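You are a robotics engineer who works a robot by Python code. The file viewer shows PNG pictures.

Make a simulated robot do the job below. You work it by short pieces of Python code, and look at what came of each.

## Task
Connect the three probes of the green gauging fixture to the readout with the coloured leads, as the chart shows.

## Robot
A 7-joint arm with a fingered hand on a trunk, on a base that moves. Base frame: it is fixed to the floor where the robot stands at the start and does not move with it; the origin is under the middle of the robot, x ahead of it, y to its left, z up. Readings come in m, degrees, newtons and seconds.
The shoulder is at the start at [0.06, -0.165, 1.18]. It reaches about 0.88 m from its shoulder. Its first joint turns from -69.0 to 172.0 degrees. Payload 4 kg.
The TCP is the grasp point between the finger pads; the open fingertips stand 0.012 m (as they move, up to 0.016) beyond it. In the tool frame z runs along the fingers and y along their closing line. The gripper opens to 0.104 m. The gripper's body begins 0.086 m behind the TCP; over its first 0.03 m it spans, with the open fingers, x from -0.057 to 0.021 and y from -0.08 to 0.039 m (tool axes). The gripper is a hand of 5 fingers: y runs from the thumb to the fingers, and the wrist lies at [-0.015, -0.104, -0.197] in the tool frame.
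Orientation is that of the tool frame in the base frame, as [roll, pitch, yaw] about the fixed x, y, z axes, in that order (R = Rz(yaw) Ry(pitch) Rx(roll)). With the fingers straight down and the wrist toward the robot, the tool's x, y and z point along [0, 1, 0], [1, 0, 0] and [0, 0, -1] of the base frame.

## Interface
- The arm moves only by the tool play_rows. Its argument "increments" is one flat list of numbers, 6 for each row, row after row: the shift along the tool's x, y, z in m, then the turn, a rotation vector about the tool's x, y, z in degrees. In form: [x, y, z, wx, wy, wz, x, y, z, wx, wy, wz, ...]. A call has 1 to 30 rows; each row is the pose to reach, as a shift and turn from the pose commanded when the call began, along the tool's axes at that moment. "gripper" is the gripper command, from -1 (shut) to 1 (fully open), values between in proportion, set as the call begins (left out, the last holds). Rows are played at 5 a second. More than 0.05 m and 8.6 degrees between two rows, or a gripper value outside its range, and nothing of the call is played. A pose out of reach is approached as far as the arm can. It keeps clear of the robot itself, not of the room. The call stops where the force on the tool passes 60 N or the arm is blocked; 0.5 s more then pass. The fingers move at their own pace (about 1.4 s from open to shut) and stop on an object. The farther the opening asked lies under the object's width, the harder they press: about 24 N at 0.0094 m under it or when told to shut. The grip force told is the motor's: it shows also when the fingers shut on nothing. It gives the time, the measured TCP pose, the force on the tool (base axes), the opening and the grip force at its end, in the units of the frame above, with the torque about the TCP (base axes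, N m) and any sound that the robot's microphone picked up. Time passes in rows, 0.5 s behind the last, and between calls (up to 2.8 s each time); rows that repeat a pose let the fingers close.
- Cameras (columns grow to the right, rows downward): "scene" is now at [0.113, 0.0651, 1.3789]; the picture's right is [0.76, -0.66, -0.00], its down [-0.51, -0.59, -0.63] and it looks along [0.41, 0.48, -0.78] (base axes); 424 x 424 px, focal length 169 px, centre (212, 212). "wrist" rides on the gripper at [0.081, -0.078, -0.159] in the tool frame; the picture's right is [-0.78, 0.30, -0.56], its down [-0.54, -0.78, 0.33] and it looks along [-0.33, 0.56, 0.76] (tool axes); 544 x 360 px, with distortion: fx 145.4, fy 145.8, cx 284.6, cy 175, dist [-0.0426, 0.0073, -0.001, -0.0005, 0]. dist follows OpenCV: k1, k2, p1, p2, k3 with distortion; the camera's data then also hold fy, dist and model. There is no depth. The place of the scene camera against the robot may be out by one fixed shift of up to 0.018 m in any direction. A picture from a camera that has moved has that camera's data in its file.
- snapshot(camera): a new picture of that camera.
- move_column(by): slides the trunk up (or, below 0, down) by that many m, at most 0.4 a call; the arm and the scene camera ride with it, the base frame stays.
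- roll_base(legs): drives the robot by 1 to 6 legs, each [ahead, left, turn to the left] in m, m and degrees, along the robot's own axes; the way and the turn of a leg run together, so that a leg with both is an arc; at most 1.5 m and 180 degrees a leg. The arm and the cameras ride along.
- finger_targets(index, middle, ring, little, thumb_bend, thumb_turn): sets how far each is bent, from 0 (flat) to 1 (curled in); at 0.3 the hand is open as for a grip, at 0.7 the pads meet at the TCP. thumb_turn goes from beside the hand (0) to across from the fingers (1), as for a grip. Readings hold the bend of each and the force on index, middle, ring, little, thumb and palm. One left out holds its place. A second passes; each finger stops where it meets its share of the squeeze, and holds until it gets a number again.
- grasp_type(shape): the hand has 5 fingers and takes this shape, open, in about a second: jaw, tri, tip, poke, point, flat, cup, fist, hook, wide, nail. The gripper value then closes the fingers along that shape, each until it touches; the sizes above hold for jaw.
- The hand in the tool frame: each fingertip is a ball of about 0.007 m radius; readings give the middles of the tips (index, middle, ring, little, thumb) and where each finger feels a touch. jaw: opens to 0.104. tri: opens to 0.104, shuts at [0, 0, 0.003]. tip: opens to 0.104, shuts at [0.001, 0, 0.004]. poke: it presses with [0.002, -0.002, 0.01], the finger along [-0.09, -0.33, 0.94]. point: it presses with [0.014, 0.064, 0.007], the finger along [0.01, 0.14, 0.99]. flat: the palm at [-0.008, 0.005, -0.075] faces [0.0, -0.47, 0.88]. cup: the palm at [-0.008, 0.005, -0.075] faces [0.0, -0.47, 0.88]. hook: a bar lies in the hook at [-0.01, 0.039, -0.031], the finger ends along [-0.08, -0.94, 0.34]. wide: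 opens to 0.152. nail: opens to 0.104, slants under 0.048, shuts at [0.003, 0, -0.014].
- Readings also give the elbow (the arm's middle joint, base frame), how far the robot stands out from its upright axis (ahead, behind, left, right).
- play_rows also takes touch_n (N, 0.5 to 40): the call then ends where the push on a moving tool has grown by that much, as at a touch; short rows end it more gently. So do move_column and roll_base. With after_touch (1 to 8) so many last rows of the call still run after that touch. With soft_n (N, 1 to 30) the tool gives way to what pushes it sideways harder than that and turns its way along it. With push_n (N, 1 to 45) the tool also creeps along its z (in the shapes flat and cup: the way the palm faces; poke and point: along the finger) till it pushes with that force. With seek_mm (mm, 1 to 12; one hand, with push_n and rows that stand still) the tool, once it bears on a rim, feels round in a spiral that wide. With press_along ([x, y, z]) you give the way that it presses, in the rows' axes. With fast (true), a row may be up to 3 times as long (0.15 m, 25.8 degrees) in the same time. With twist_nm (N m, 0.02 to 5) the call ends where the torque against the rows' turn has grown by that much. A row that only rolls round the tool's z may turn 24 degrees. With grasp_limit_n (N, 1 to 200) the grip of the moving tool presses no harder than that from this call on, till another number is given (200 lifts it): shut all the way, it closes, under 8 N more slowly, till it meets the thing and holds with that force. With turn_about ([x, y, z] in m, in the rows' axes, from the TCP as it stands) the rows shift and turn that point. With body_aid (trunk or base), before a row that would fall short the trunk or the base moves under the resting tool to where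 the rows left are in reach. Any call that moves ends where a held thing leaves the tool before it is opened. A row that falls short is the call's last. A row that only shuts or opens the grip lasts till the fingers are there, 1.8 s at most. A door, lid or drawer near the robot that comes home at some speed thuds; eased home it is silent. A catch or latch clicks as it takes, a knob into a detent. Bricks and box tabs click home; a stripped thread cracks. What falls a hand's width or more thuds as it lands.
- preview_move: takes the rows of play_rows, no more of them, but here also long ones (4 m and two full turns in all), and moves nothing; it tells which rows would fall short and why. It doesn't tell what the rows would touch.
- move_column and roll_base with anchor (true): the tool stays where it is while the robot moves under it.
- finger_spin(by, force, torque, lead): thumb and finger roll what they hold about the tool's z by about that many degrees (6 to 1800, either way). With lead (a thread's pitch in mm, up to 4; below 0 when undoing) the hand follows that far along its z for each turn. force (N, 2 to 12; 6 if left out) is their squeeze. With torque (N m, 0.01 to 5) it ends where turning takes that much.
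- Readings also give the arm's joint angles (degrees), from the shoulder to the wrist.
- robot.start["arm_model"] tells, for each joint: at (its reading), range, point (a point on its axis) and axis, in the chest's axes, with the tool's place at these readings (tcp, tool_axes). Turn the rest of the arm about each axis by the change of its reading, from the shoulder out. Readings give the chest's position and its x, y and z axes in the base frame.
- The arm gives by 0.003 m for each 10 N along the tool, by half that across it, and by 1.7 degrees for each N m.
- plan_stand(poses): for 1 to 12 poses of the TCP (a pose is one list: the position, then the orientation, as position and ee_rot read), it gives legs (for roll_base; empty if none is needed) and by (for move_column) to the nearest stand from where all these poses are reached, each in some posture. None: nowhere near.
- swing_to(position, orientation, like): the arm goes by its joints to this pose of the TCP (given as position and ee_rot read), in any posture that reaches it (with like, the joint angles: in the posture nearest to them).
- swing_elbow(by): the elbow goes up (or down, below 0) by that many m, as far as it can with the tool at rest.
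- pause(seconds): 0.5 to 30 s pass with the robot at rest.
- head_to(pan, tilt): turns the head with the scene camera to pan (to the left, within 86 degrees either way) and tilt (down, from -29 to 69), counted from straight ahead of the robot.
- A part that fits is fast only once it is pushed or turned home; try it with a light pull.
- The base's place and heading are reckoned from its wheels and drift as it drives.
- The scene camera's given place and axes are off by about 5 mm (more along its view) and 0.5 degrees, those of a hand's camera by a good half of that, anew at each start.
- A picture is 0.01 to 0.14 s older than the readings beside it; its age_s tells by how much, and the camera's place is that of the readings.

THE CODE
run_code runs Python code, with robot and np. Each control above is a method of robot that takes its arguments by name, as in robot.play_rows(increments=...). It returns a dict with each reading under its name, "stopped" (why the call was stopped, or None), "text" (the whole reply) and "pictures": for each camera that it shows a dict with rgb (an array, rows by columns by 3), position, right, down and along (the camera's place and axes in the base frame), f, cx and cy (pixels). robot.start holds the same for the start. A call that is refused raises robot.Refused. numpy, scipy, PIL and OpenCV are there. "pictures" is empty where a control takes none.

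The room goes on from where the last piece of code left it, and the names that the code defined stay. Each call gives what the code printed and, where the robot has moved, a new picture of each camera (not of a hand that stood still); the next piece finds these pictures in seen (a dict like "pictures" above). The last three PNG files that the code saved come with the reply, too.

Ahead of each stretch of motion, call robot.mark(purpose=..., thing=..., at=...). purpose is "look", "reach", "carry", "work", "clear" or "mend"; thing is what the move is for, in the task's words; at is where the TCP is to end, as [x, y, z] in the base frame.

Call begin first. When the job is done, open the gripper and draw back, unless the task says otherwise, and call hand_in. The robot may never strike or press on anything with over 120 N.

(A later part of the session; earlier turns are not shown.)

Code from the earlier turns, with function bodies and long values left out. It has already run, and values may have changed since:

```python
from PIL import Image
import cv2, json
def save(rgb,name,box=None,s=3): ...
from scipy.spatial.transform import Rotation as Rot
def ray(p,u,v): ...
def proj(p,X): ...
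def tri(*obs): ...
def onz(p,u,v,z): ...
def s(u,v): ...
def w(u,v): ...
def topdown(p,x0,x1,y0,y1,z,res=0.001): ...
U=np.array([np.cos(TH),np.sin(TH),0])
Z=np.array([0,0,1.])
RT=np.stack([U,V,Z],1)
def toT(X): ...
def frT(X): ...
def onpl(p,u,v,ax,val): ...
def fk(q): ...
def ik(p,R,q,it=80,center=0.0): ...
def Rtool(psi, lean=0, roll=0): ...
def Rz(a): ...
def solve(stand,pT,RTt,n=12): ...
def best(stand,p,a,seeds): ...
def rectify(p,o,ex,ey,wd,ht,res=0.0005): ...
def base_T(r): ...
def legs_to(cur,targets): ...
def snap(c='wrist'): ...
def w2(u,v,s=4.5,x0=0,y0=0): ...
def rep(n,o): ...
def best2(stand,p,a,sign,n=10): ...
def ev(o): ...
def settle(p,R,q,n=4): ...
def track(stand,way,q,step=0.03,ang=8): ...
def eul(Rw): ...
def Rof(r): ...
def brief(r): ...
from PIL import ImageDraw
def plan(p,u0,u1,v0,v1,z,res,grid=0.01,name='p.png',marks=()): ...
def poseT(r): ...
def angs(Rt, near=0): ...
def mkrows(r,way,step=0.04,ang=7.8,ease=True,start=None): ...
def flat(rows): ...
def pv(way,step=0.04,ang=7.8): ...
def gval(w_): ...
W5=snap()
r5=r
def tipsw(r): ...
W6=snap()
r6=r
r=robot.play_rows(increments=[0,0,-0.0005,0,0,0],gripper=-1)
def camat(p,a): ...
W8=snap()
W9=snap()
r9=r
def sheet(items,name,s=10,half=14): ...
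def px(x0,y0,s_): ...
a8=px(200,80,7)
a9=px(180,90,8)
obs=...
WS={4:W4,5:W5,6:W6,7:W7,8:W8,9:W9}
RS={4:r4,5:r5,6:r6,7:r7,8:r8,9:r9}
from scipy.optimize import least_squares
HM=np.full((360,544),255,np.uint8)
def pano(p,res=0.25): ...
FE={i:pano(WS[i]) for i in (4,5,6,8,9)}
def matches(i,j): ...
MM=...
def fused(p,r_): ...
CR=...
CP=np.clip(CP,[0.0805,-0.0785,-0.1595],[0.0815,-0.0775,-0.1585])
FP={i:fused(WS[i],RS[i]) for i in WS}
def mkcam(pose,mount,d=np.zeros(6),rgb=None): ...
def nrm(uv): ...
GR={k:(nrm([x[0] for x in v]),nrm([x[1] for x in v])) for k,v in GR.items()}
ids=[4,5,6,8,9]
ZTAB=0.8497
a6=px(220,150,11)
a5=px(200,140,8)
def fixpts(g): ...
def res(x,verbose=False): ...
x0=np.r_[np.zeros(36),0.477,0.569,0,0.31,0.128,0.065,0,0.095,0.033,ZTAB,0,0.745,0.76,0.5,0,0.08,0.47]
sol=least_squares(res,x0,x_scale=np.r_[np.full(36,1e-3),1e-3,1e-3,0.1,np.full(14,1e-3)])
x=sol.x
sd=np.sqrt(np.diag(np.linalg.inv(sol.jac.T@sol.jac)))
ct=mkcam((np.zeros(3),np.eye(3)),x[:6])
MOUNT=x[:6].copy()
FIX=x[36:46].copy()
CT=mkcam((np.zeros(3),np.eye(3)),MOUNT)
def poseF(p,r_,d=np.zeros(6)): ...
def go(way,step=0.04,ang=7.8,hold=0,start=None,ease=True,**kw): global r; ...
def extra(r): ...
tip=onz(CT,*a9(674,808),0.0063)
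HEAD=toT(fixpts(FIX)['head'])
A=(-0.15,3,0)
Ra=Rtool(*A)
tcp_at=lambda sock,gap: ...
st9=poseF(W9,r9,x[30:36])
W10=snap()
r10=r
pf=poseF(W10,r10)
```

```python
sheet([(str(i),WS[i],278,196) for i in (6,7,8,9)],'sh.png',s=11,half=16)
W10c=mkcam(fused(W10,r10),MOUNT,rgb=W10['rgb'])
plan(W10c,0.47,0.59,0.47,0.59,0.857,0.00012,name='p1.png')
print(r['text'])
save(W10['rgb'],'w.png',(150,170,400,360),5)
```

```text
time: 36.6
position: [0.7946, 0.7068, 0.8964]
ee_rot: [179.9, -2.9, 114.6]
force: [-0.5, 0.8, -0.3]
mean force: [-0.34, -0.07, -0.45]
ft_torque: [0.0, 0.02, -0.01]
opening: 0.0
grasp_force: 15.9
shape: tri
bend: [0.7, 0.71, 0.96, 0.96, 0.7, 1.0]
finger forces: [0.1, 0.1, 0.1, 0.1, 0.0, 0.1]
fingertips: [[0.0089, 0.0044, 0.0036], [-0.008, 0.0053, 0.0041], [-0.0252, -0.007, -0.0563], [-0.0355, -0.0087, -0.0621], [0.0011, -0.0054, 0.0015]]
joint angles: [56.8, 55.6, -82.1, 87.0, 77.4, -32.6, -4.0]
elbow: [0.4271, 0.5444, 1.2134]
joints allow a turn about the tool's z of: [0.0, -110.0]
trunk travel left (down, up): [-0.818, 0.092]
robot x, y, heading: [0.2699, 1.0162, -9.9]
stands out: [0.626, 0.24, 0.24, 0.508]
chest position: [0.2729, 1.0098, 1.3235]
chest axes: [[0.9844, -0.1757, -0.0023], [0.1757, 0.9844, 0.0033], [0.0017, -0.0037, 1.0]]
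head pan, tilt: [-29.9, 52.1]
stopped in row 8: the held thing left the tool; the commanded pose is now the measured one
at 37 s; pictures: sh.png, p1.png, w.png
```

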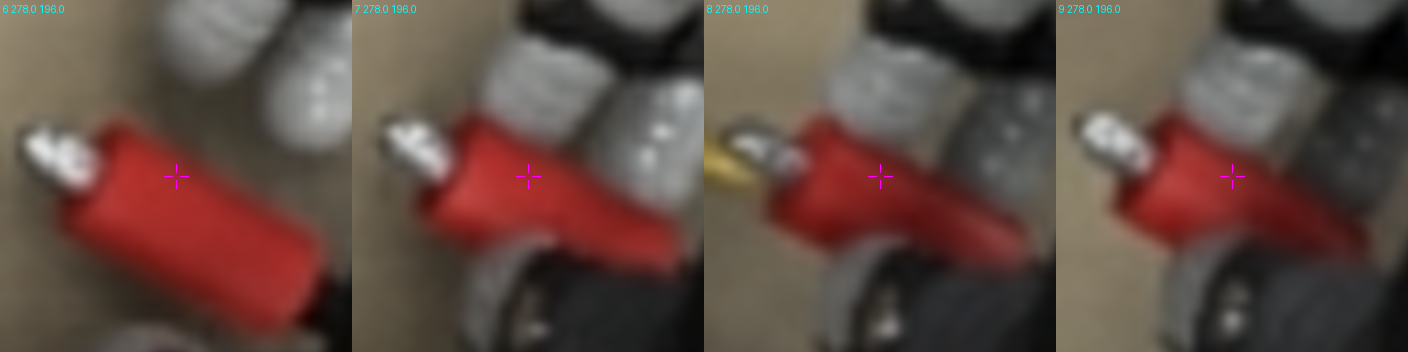

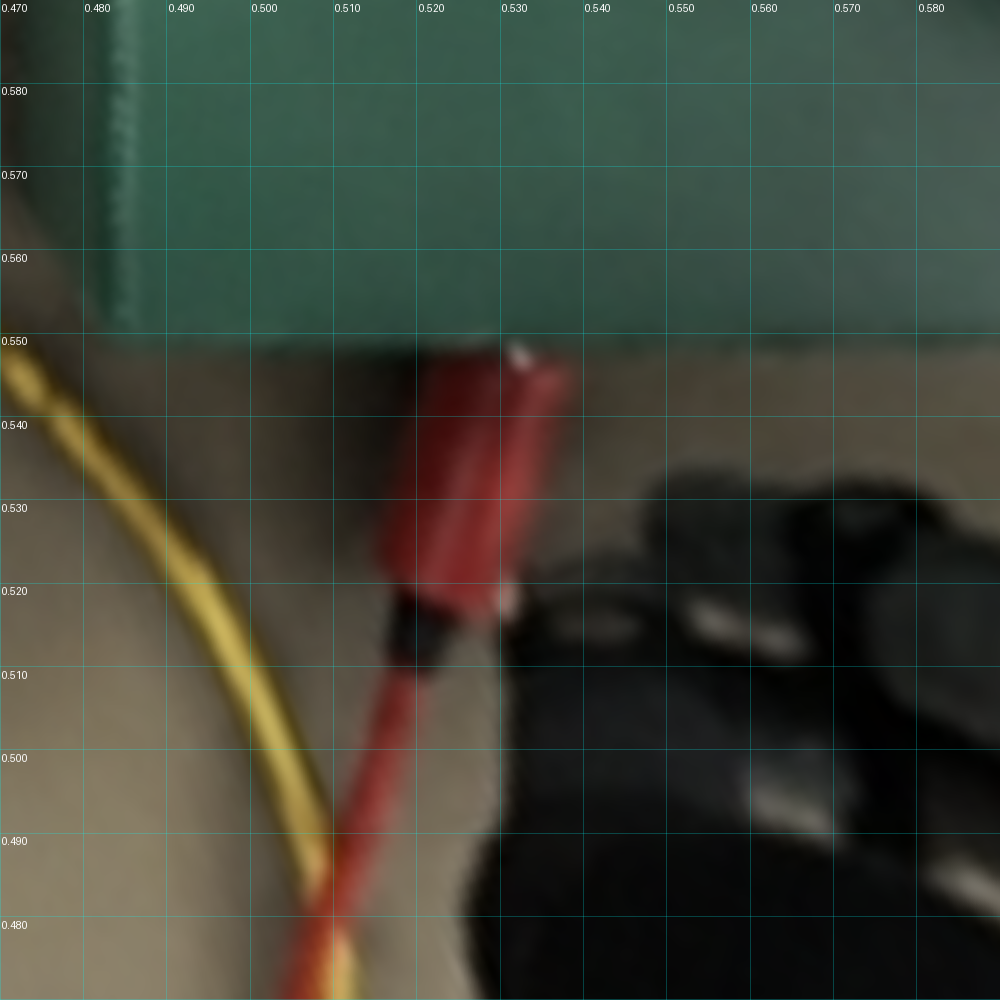

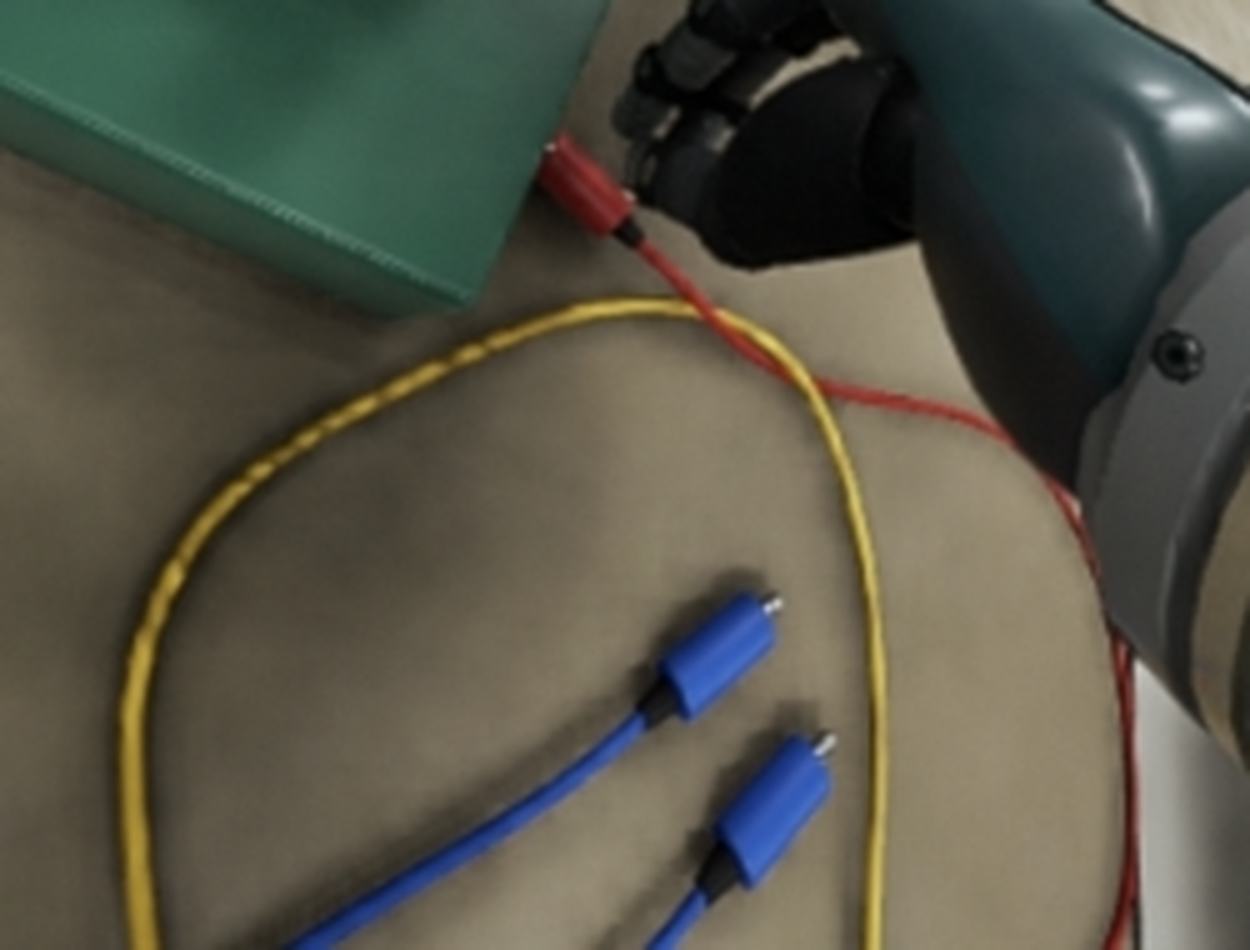

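```python
robot.mark(purpose="mend",thing="red lead, first plug (slipped out; pick it up again)",at=frT([0.526,0.531,0.85]).round(3).tolist())
r=robot.grasp_type(shape='nail');print(r['fingertips'],r['opening'])
go([((0.5255,0.528,0.885),(-16,6,0))],step=0.01,ang=4,gripper=gval(0.027),hold=3)
print(r['text'])
W11=snap();r11=r;save(W11['rgb'],'w5.png',(220,140,330,250),10)
def cam(p,r_): return mkcam(fused(p,r_),MOUNT,rgb=p['rgb'])
plan(cam(W11,r11),0.47,0.59,0.47,0.59,0.857,0.00012,name='p1.png',marks=toT(tipsw(r)))
save(snap('scene')['rgb'],'s.png',(150,165,250,255),11)
```

```text
[[0.0016, 0.0564, 0.0031], [-0.0095, -0.0062, -0.0443], [-0.0252, -0.007, -0.0563], [-0.0355, -0.0087, -0.0621], [0.0003, -0.0519, 0.0039]] 0.0977
t 39.6 stop None | T [0.5263 0.5286 0.8844] F(T) [-0.4 -0.1  0.3] open 0.0267 grip 0.1 q [52.0, 56.1, -79.0, 90.0, 57.9, -32.8, 26.1] elbowT [0.12 0.54 1.2 ] ff [0.0, 0.1, 0.0, 0.0, 0.0, 0.0] chest z 1.3235
  rows 9 ang [-16.    6.1   0. ] err mm [ 0.8  0.6 -0.6]
  >> mean force: [-0.5, -0.16, 0.06]
time: 39.6
position: [0.7909, 0.7055, 0.8844]
ee_rot: [-180.0, -6.1, 98.6]
force: [-0.3, -0.2, 0.3]
mean force: [-0.5, -0.16, 0.06]
ft_torque: [-0.02, 0.0, 0.0]
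opening: 0.0267
grasp_force: 0.1
shape: nail
bend: [0.72, 0.93, 0.96, 0.97, 0.5, 1.0]
finger forces: [0.0, 0.1, 0.0, 0.0, 0.0, 0.0]
fingertips: [[0.0023, 0.0193, -0.0146], [-0.0091, -0.0038, -0.048], [-0.0252, -0.007, -0.0563], [-0.0366, -0.0083, -0.0617], [0.0015, -0.0214, -0.0164]]
joint angles: [52.0, 56.1, -79.0, 90.0, 57.9, -32.8, 26.1]
elbow: [0.4166, 0.5447, 1.2009]
joints allow a turn about the tool's z of: [190.0, 0.0]
trunk travel left (down, up): [-0.818, 0.092]
robot x, y, heading: [0.2699, 1.0162, -9.9]
stands out: [0.627, 0.24, 0.24, 0.511]
chest position: [0.273, 1.0099, 1.3235]
chest axes: [[0.9844, -0.1757, -0.0023], [0.1757, 0.9844, 0.0032], [0.0017, -0.0036, 1.0]]
head pan, tilt: [-29.9, 52.1]
at 40 s; pictures: scene, wrist, w5.png, p1.png, s.png
```

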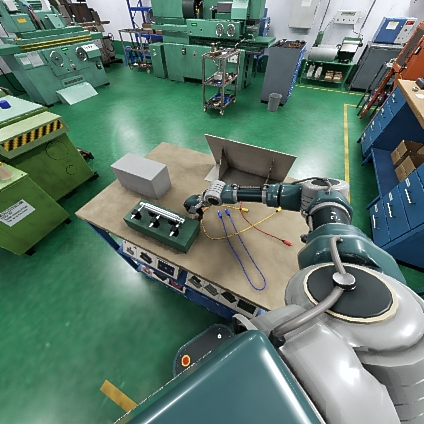

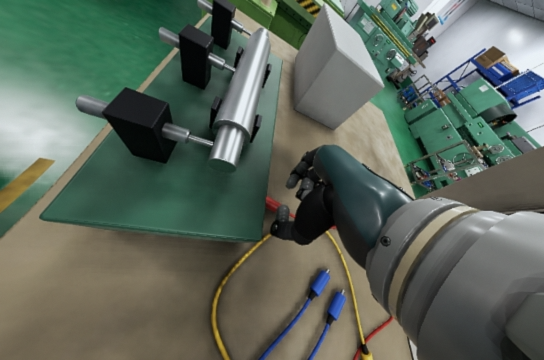

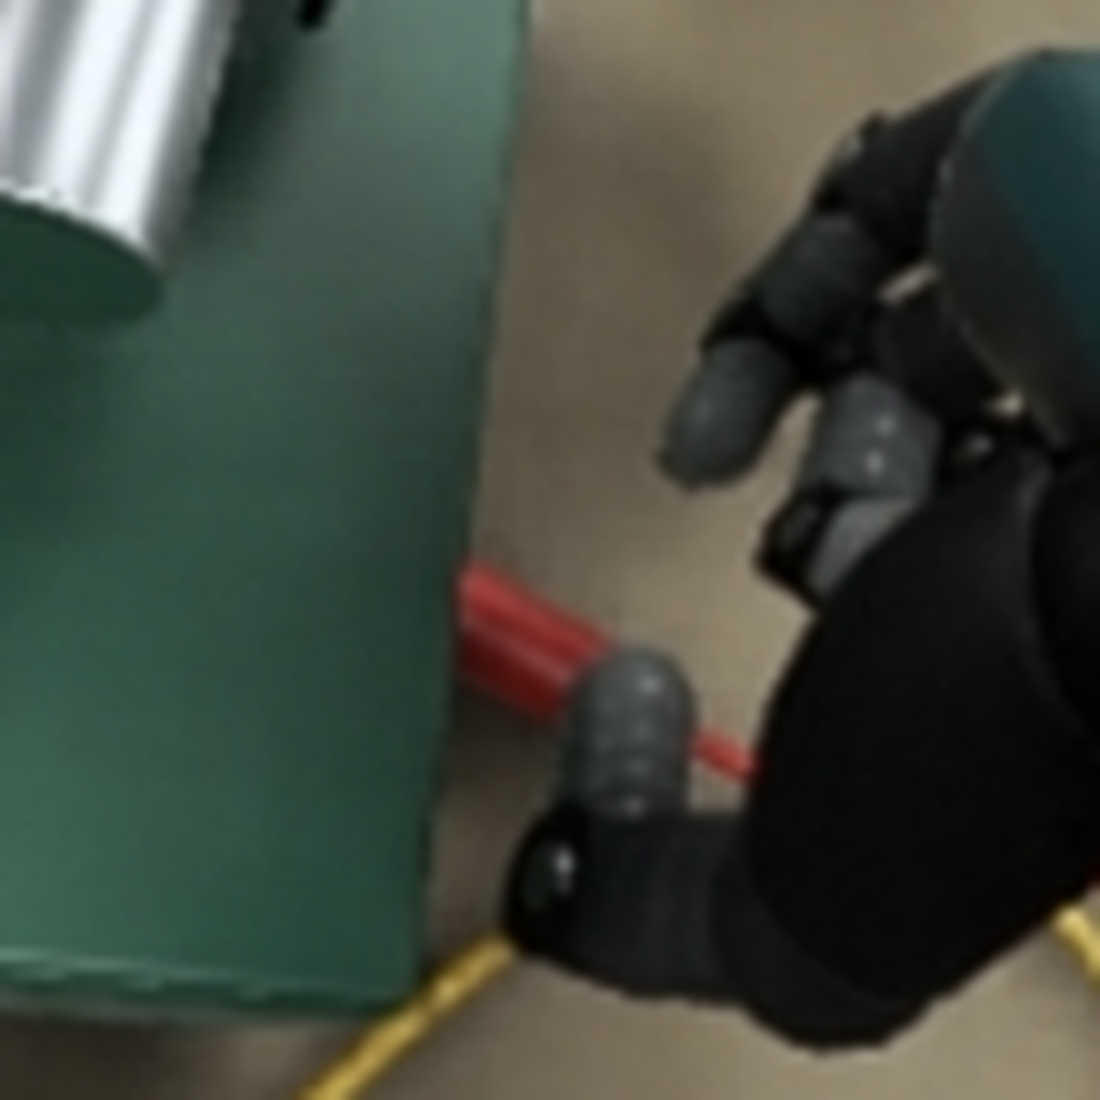

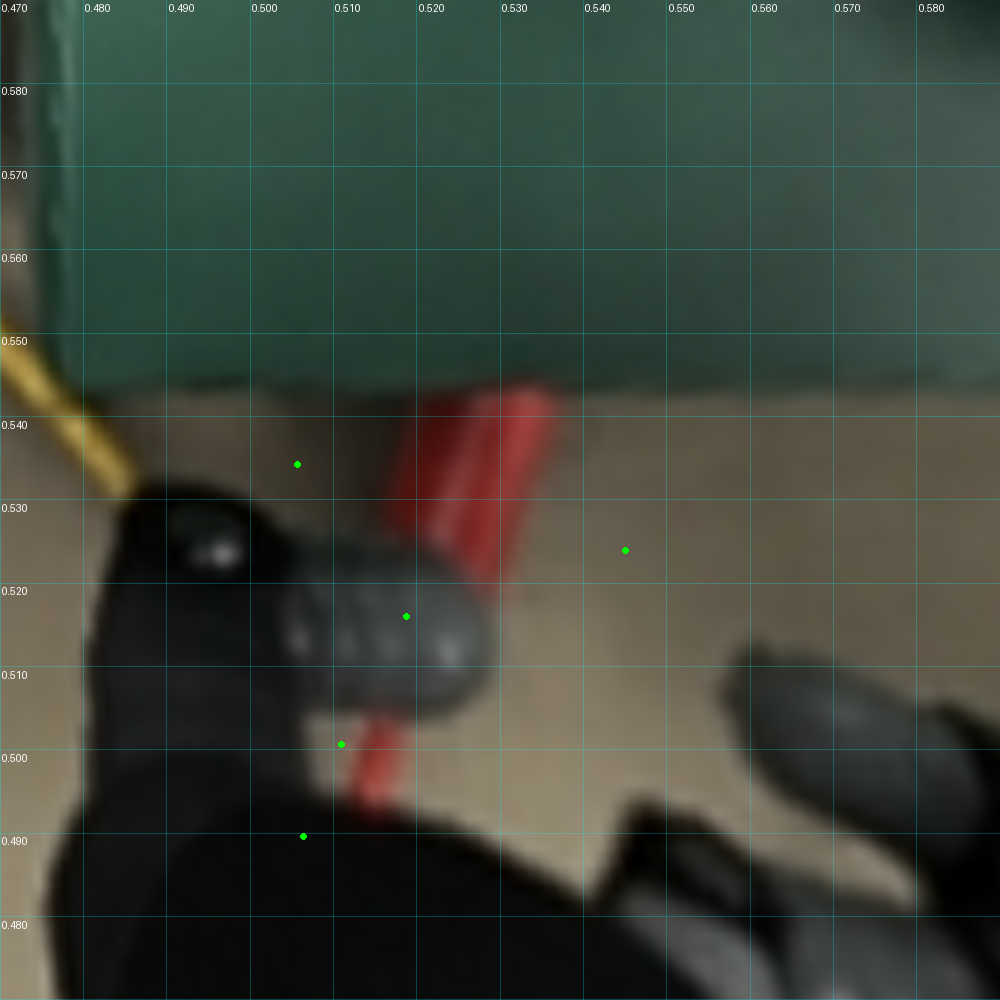

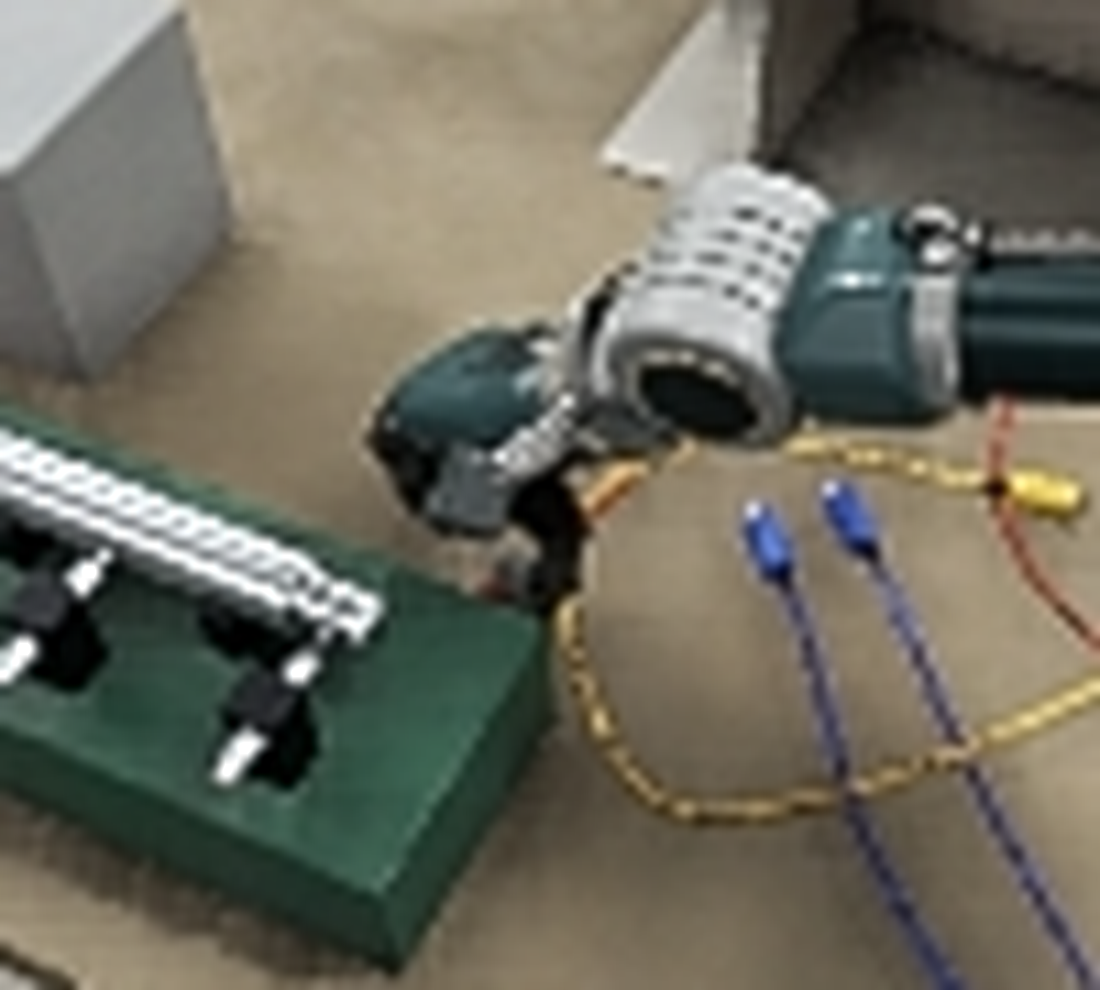

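```python
st_=poseF(W11,r11)
go([((0.5255,0.5292,0.834),(-16,5,0))],step=0.008,touch_n=2.5,start=st_)
print(r['fingertips'],r.get('touch'))
W12=snap();r12=r;save(W12['rgb'],'w5.png',(240,150,330,250),11)
plan(cam(W12,r12),0.47,0.59,0.47,0.59,0.857,0.00012,name='p1.png',marks=toT(tipsw(r)))
```

```text
t 42.3 stop stopped in row 8: the force on the tool changed by as much as was asked; the commanded pose now lies on the row's line, as far along as the tool got | T [0.5265 0.5285 0.8441] F(T) [-0.4 -0.2  1.5] open 0.0269 grip 0.1 q [48.3, 52.8, -79.1, 84.9, 54.2, -28.9, 26.4] elbowT [0.13 0.55 1.18] ff [0.1, 0.0, 0.0, 0.0, 0.7, 0.0] chest z 1.3235
  rows 8 ang [-16.2   5.2  -0.2] err mm [ 1.  -0.7 10.1]
  >> stopped in row 8: the force on the tool changed by as much as was asked; the commanded pose now lies on the row's line, as far along as the tool got
[[0.0017, 0.0204, -0.015], [-0.0095, -0.004, -0.0468], [-0.0252, -0.0077, -0.0553], [-0.0375, -0.009, -0.0619], [0.0015, -0.0219, -0.0153]] [None, None, None, None, [-0.0031, -0.0235, -0.0067]]
at 42 s; pictures: scene, wrist, w5.png, p1.png
```

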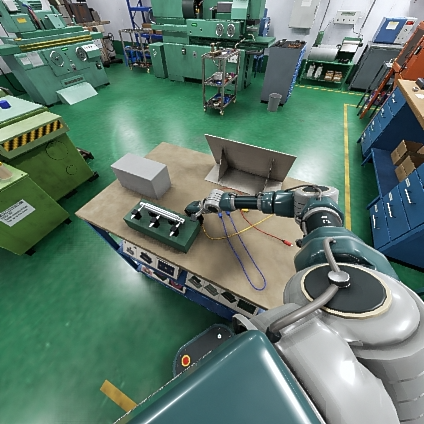

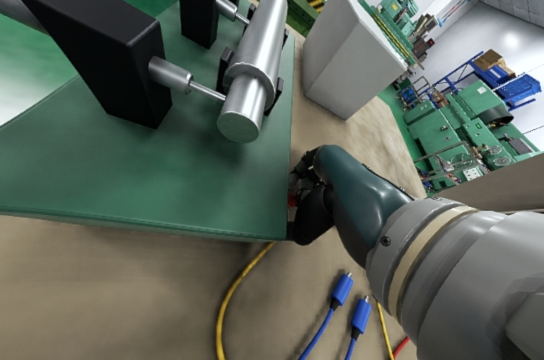

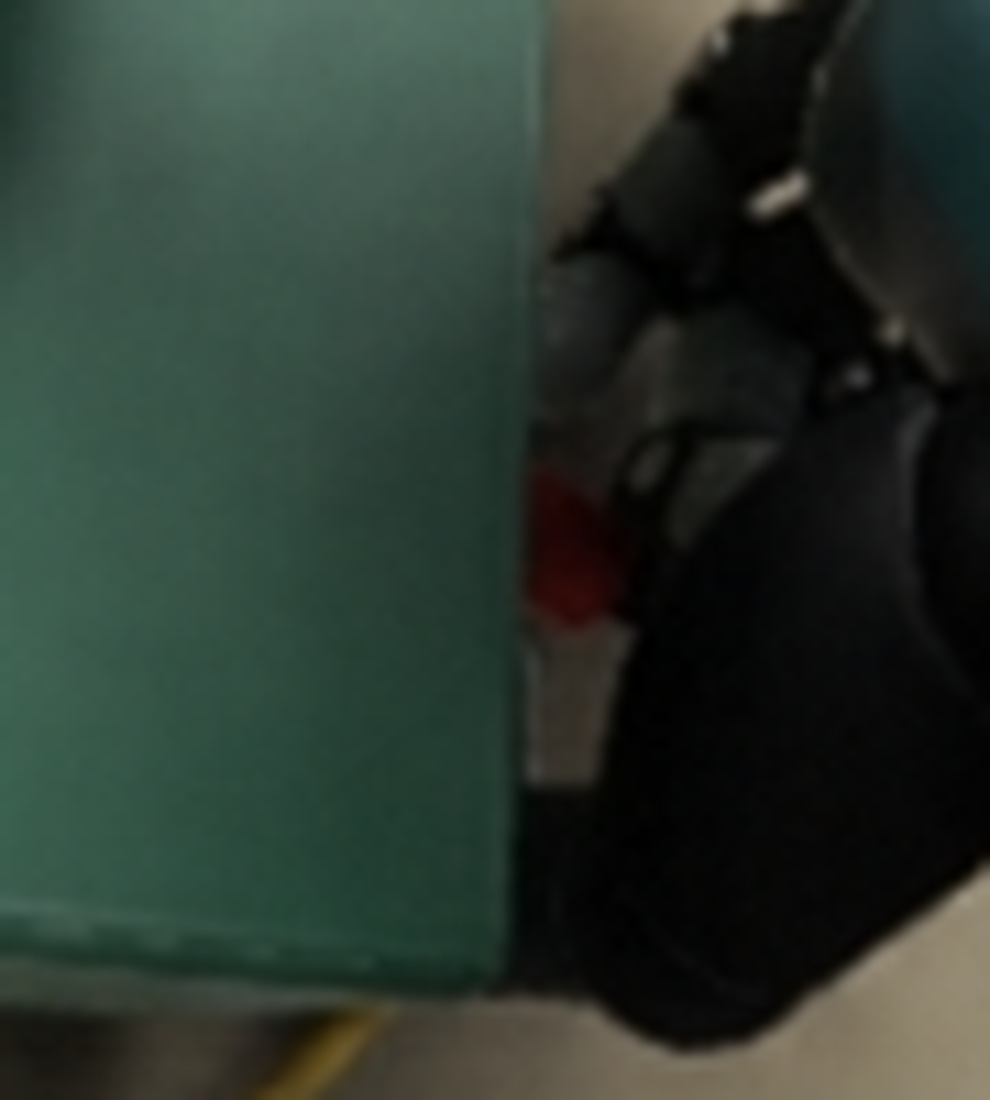

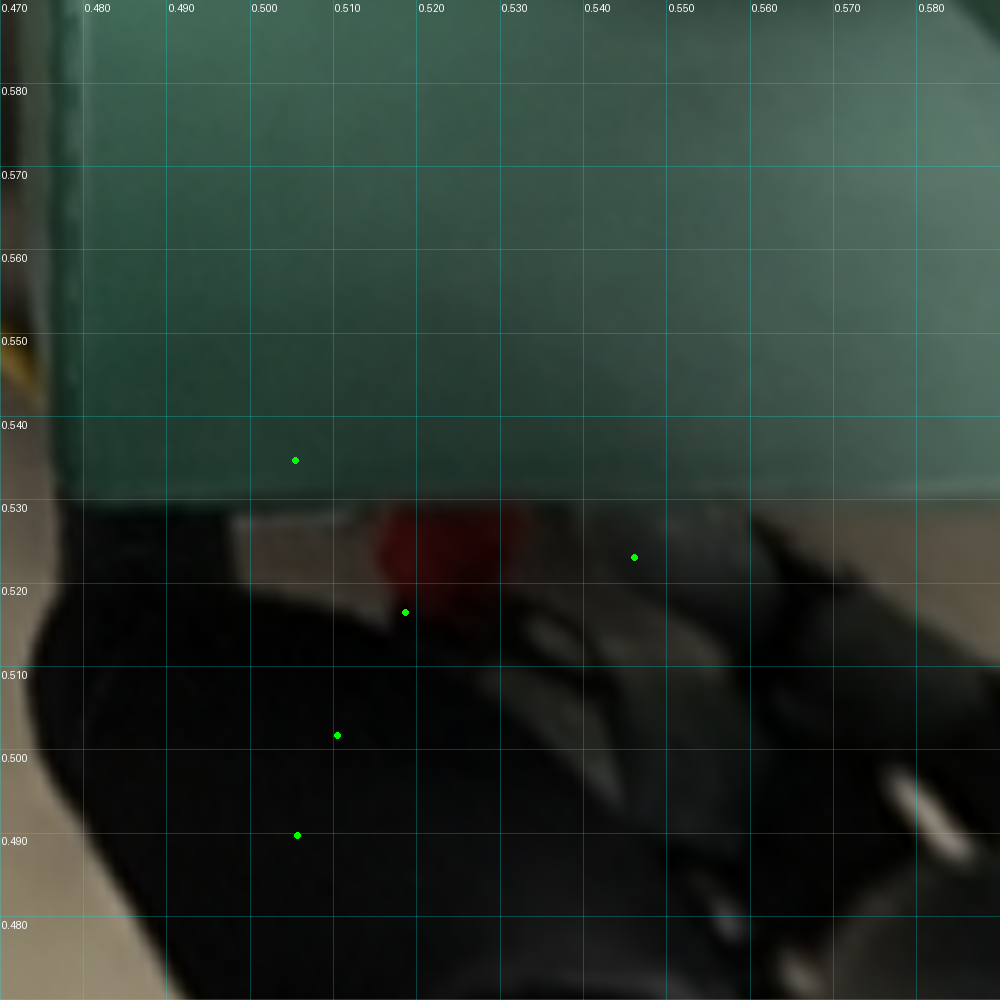

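```python
r=robot.play_rows(increments=[0]*6*3,gripper=-1,grasp_limit_n=5,push_n=3);brief(r);extra(r);print(r['fingertips'],r.get('touch'))
if r['opening']>0.004:
    go([((0.5255,0.527,0.862),(-16,5,0)),((0.531,0.507,0.876),(0,12,0))],step=0.008,ang=4,hold=1)
    print(r['fingertips'],r.get('touch'))
W13=snap();r13=r;save(W13['rgb'],'w5.png',(220,140,330,250),10)
save(snap('scene')['rgb'],'s.png',(165,175,235,245),14)
```

```text
t 44.0 stop None | T [0.5254 0.5294 0.8429] F(T) [0.7 0.7 0.4] open 0.0103 grip 5.0 q [48.2, 52.8, -79.0, 85.0, 54.0, -28.9, 26.6] elbowT [0.13 0.55 1.18] ff [7.3, 0.0, 0.0, 0.0, 5.7, 0.0] chest z 1.3235
  >> mean force: [0.2, -0.07, 2.4]
[[0.0031, 0.011, -0.0141], [-0.0093, -0.0037, -0.0532], [-0.025, -0.0071, -0.0615], [-0.0357, -0.0082, -0.0659], [0.0031, -0.0148, -0.0154]] [[0.0036, 0.0085, -0.0122], None, None, None, [0.0022, -0.0075, -0.0145]]
t 46.3 stop None | T [0.5316 0.5069 0.8759] F(T) [ 0.2 -0.2  0.9] open 0.0093 grip 5.3 q [53.0, 51.5, -76.3, 72.3, 103.0, -36.9, -28.9] elbowT [0.14 0.54 1.19] ff [4.8, 0.0, 0.0, 0.1, 4.9, 0.1] chest z 1.324
  rows 10 ang [ 0.1 12.2 -0.3] err mm [ 0.6 -0.1 -0.1]
[[0.0031, 0.011, -0.0141], [-0.0092, -0.0031, -0.057], [-0.0247, -0.0058, -0.0645], [-0.037, -0.0058, -0.0699], [0.0031, -0.0148, -0.0154]] [[0.0042, 0.0061, -0.0134], None, None, None, [0.0027, -0.0081, -0.0146]]
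at 46 s; pictures: scene, wrist, w5.png, s.png
```

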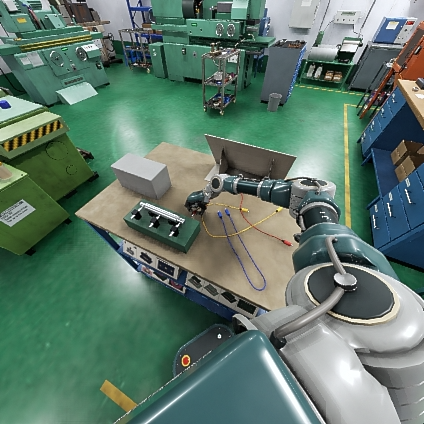

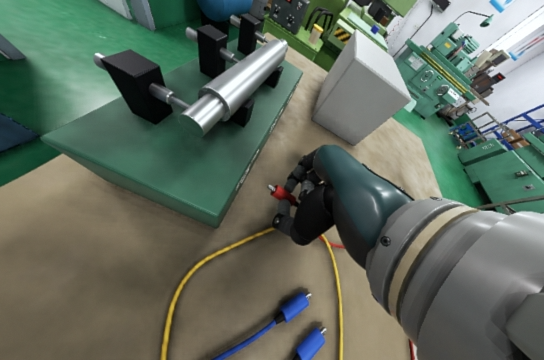

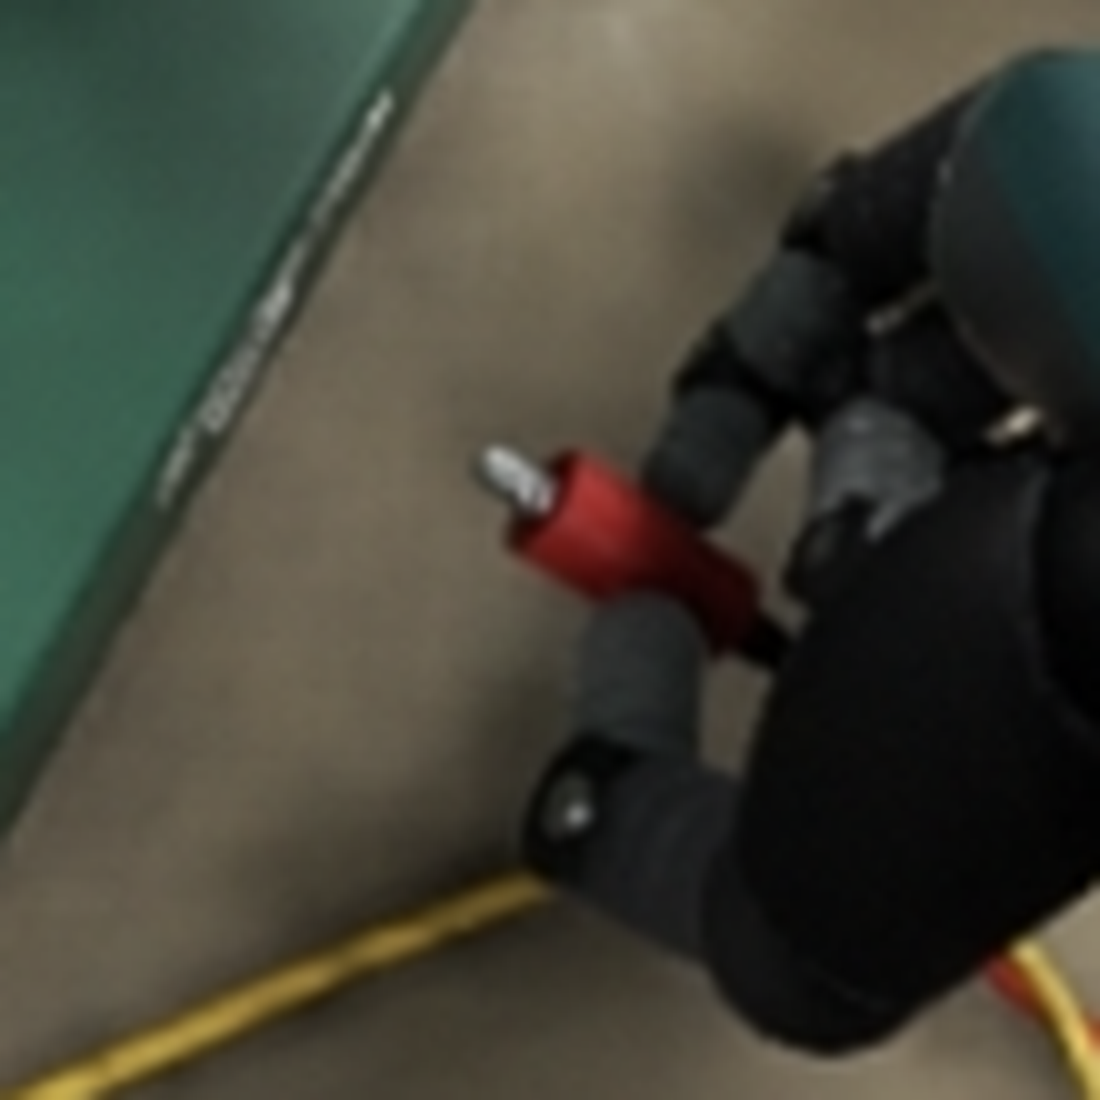

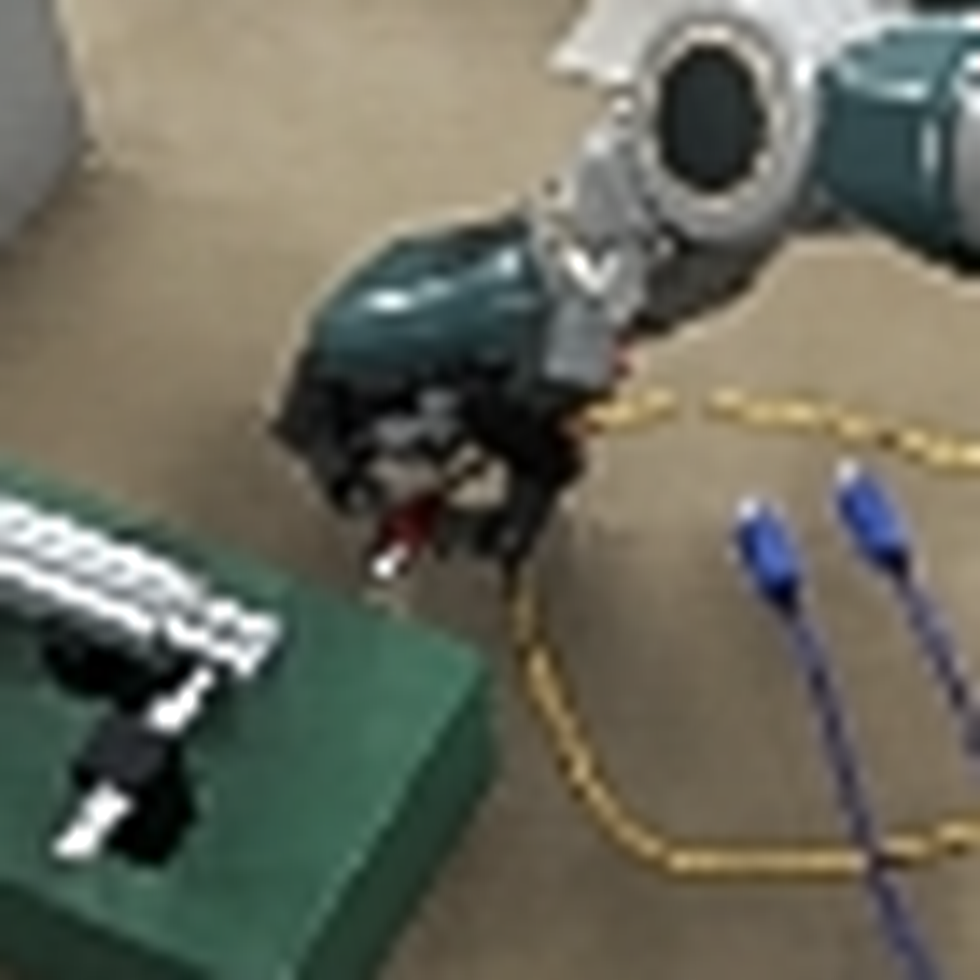

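```python
def basis(d):
    a=np.cross(d,[0,0,1.]) if abs(d[2])<0.9 else np.cross(d,[1,0,0.]);a/=np.linalg.norm(a);return a,np.cross(d,a)
def plug_keys(c,C,d,L,rb,Lp,rp=0.003):
    # C body centre, d unit axis toward the pin. returns image points: tip, front corners(2), rear corners(2)
    v=C-c['position'];n=np.cross(v,d);n/=np.linalg.norm(n);e_=np.cross(n,v);e_/=np.linalg.norm(e_);e_*=np.sign(e_@d)
    return proj(c,np.array([C+d*(L/2+Lp-rp)+e_*rp,C+d*L/2+n*rb,C+d*L/2-n*rb,C-d*L/2+n*rb,C-d*L/2-n*rb]))
def overlay(c,rgb,C,d,dims,s=20,half=24,name=None):
    L,rb,Lp,rp=dims;u,v=proj(c,C+d*0.003);u,v=round(u),round(v);sz=2*half*s
    M=np.array([[1/s,0,u-half+0.5/s],[0,1/s,v-half+0.5/s]],np.float32)
    a=cv2.warpAffine(rgb,M,(sz,sz),flags=cv2.INTER_CUBIC|cv2.WARP_INVERSE_MAP);a=(255*(a/255.)**0.7).astype(np.uint8)
    im=Image.fromarray(a);dr=ImageDraw.Draw(im);e1,e2=basis(d);t=np.linspace(0,2*np.pi,40)[:,None];f=lambda X:[tuple(q) for q in (proj(c,X)-[u-half,v-half])*s]
    ring=lambda x,r_:C+d*x+r_*(np.cos(t)*e1+np.sin(t)*e2)
    dr.line(f(ring(L/2,rb)),fill='cyan');
    h=cv2.convexHull(np.array(f(np.vstack([ring(L/2,rb),ring(-L/2,rb)])),np.float32))[:,0];dr.line([tuple(q) for q in h]+[tuple(h[0])],fill='lime')
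    pin=np.vstack([ring(L/2,rp)]+[ring(L/2+Lp-rp+rp*np.sin(b),rp*np.cos(b)) for b in np.linspace(0,np.pi/2,6)])
    h=cv2.convexHull(np.array(f(pin),np.float32))[:,0];dr.line([tuple(q) for q in h]+[tuple(h[0])],fill='magenta')
    dr.text((3,3),'origin %d %d s %d'%(u-half,v-half,s),fill='white')
    if name: im.save(name)
    return im
def side(ims,name):
    o=Image.new('RGB',(sum(i.width for i in ims),ims[0].height));x_=0
    for i in ims: o.paste(i,(x_,0));x_+=i.width
    o.save(name)
C6=cam(W6,r6);ims=[]
for K in ([(487,472),(588,455),(528,553),(800,590),(738,672)],[(332,810),(450,780),(385,903),(690,910),(628,1022)]):
    K=np.array([a6(*k) for k in K])
    def f(p_):
        d=RT@[np.cos(p_[2]),np.sin(p_[2]),0];k=plug_keys(C6,frT([p_[0],p_[1],0.857]),d,*p_[3:6])
        return min(((k-K).ravel(),(k[[0,2,1,4,3]]-K).ravel()),key=lambda e_:(e_**2).sum())
    c0=toT(onz(C6,*K[1:].mean(0),0.857));so=least_squares(f,[c0[0],c0[1],2.69,0.03,0.0072,0.01]);print(so.x,so.fun.round(2));p_=so.x
    ims.append(overlay(C6,W6['rgb'],frT([p_[0],p_[1],0.857]),RT@[np.cos(p_[2]),np.sin(p_[2]),0],(*p_[3:6],0.003),s=15))
side(ims,'sh.png')
```

```text
[0.0862 0.5116 2.6603 0.0314 0.0064 0.0093] [ 0.3  -0.5  -0.28  0.32  0.04  0.08 -0.48 -0.43  0.43  0.52]
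[0.0676 0.4747 2.6653 0.0309 0.0067 0.0096] [ 0.32 -0.62 -0.3   0.35  0.    0.24 -0.45 -0.3   0.42  0.33]
at 46 s; pictures: sh.png
```

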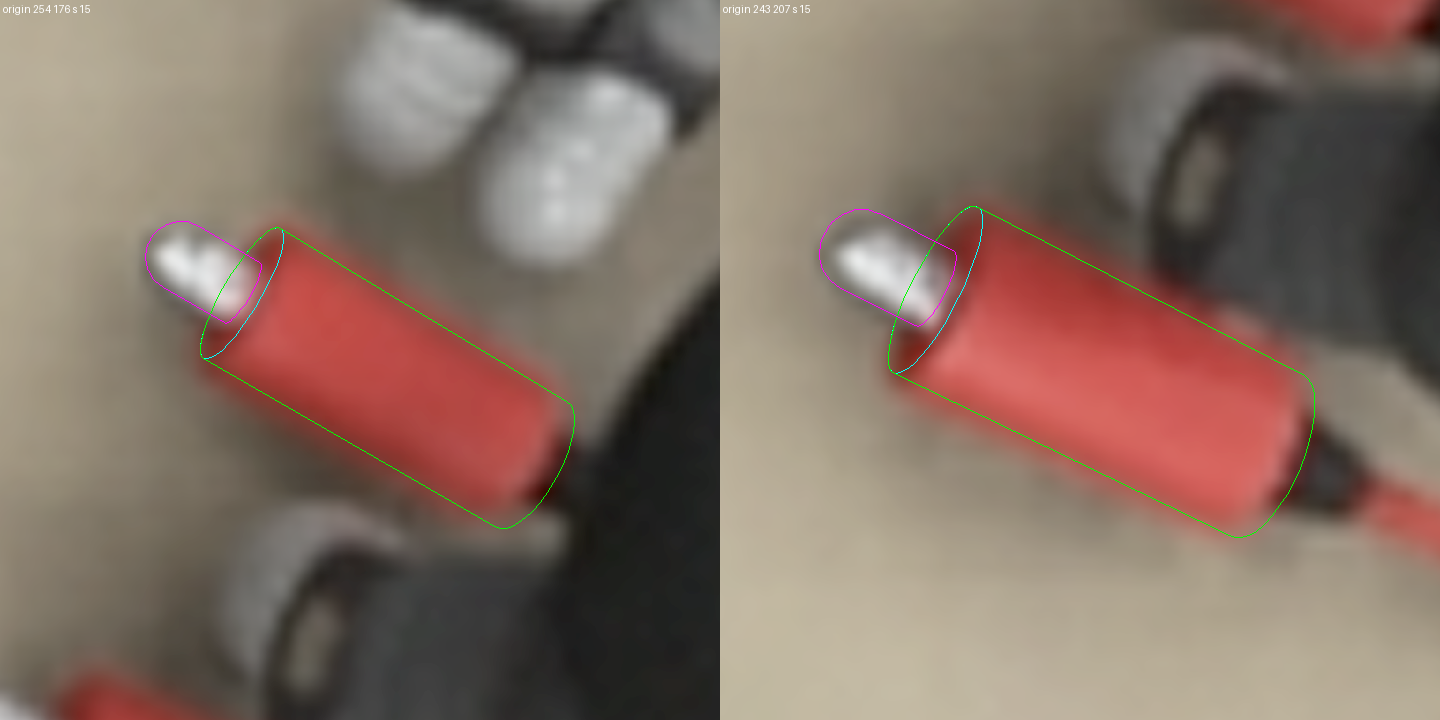

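```python
DIM=(0.0305,0.007,0.0095,0.003);BIAS=np.array([[0.3,-0.55],[-0.29,0.33],[0.02,0.16],[-0.46,-0.37],[0.42,0.42]])
def dvec(yaw,pitch): 
    y_,p_=np.radians([yaw,pitch]);return np.array([np.cos(y_)*np.cos(p_),np.sin(y_)*np.cos(p_),np.sin(p_)])
def fit_held(K,pin,pitch0=5,sp=15,sy=8,wts=(1,1,1,1,1)):
    K=np.array(K,float)+BIAS;wt=np.array(wts,float)[:,None]
    def f(p_):
        d=dvec(p_[3],p_[4]);k=plug_keys(CT,p_[:3],d,0.0311,0.0066,0.0095)
        e_=min((((k-K)*wt).ravel(),((k[[0,2,1,4,3]]-K)*wt).ravel()),key=lambda e_:(e_**2).sum())
        q=p_[:3]+d*(pin[0]-p_[0])/d[0]
        return np.r_[e_/0.45,(q[1]-pin[1])/0.001,(q[2]-pin[2])/0.001,(p_[4]-pitch0)/sp,p_[3]/sy]
    so=least_squares(f,np.r_[pin,0,pitch0],x_scale=[1e-3]*3+[1,1]);sd=np.sqrt(np.diag(np.linalg.inv(so.jac.T@so.jac)))
    p_=so.x;d=dvec(p_[3],p_[4]);tip=p_[:3]+d*(0.0311/2+0.0095)
    print('C',p_[:3],'yaw,pitch',p_[3:].round(1),'sd',sd[3:].round(1),'tip',tip,'res',so.fun.round(1));return p_[:3],d,tip
a13=px(220,140,10)
C_,d_,tip=fit_held([a13(*k) for k in [(474,452),(578,450),(508,545),(762,585),(718,655)]],(0.003,-0.001,-0.0137),wts=(1,1,1,0.8,0.5))
side([overlay(CT,W13['rgb'],C_,d_,DIM,s=15),overlay(CT,W13['rgb'],C_,dvec(-8,20),DIM,s=15)],'sh.png')
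C13=cam(W13,r13)
print(proj(C13,fixpts(FIX)['ftl']),proj(C13,fixpts(FIX)['head']),proj(C13,fixpts(FIX)['ftb']))
sheet([(k,W13,*proj(C13,fixpts(FIX)[k])) for k in('ftl','head','ftb','ftr')],'sh2.png')
```

```text
C [ 0.0074 -0.002  -0.0133] yaw,pitch [ 0.2 -2.2] sd [1.6 2.7] tip [ 0.0324 -0.0019 -0.0142] res [ 0.   1.4 -0.4 -1.1  0.7 -0.8  1.1 -0.6 -1.7  0.9 -1.   0.6 -0.5  0. ]
[214.7428 215.8366] [244.0698 175.379 ] [ 37.4077 136.3291]
at 46 s; pictures: sh.png, sh2.png
```

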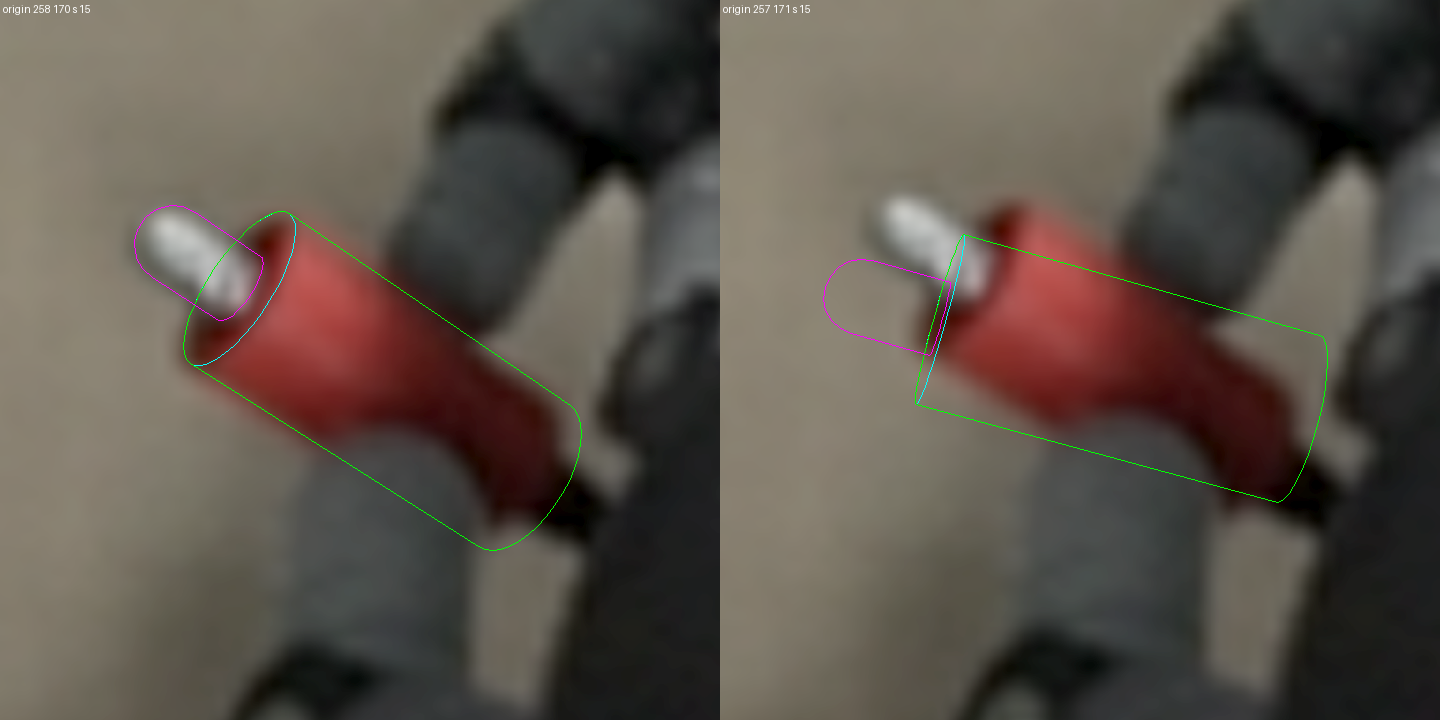

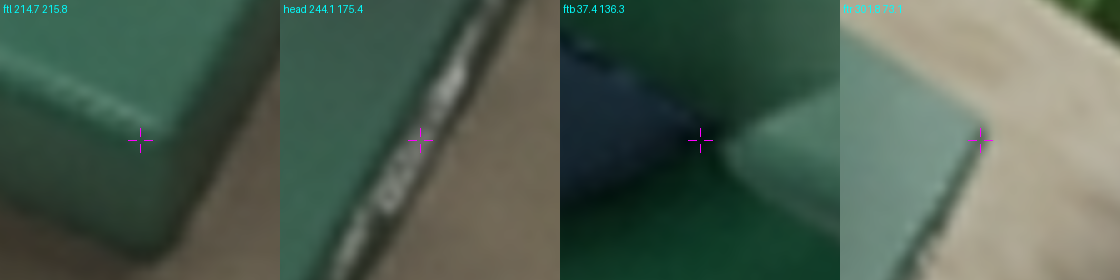

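```python
C9=mkcam(FP[9],MOUNT,x[30:36],rgb=W9['rgb']);C8=mkcam(FP[8],MOUNT,x[24:30],rgb=W8['rgb'])
def panel(c,u0,u1,v,z0=0.85,z1=0.93,res=0.00015,marks=()):
    im=Image.fromarray(rectify(c,frT([u0,v,z1]),U,-Z,u1-u0,z1-z0,res));d=ImageDraw.Draw(im,'RGBA')
    for u in np.arange(np.ceil(u0/0.01)*0.01,u1,0.01):
        x_=(u-u0)/res;d.line([(x_,0),(x_,im.height)],fill=(0,255,255,50));d.text((x_+2,2),'%.2f'%u,fill='white')
    for z in np.arange(np.ceil(z0/0.01)*0.01,z1,0.01):
        y_=(z1-z)/res;d.line([(0,y_),(im.width,y_)],fill=(0,255,255,50));d.text((2,y_+2),'%.2f'%z,fill='white')
    for m in marks:
        x_,y_=(m[0]-u0)/res,(z1-m[2])/res;d.ellipse([x_-3,y_-3,x_+3,y_+3],fill='magenta')
    return im
side([panel(c,0.485,0.58,0.5655,res=0.0002,marks=[HEAD]) for c in (C8,C9,C13)],'sh.png')
sheet([('head',W13,*proj(C13,frT(HEAD)))],'sh2.png',s=18,half=30)
```

```text
at 46 s; pictures: sh.png, sh2.png
```

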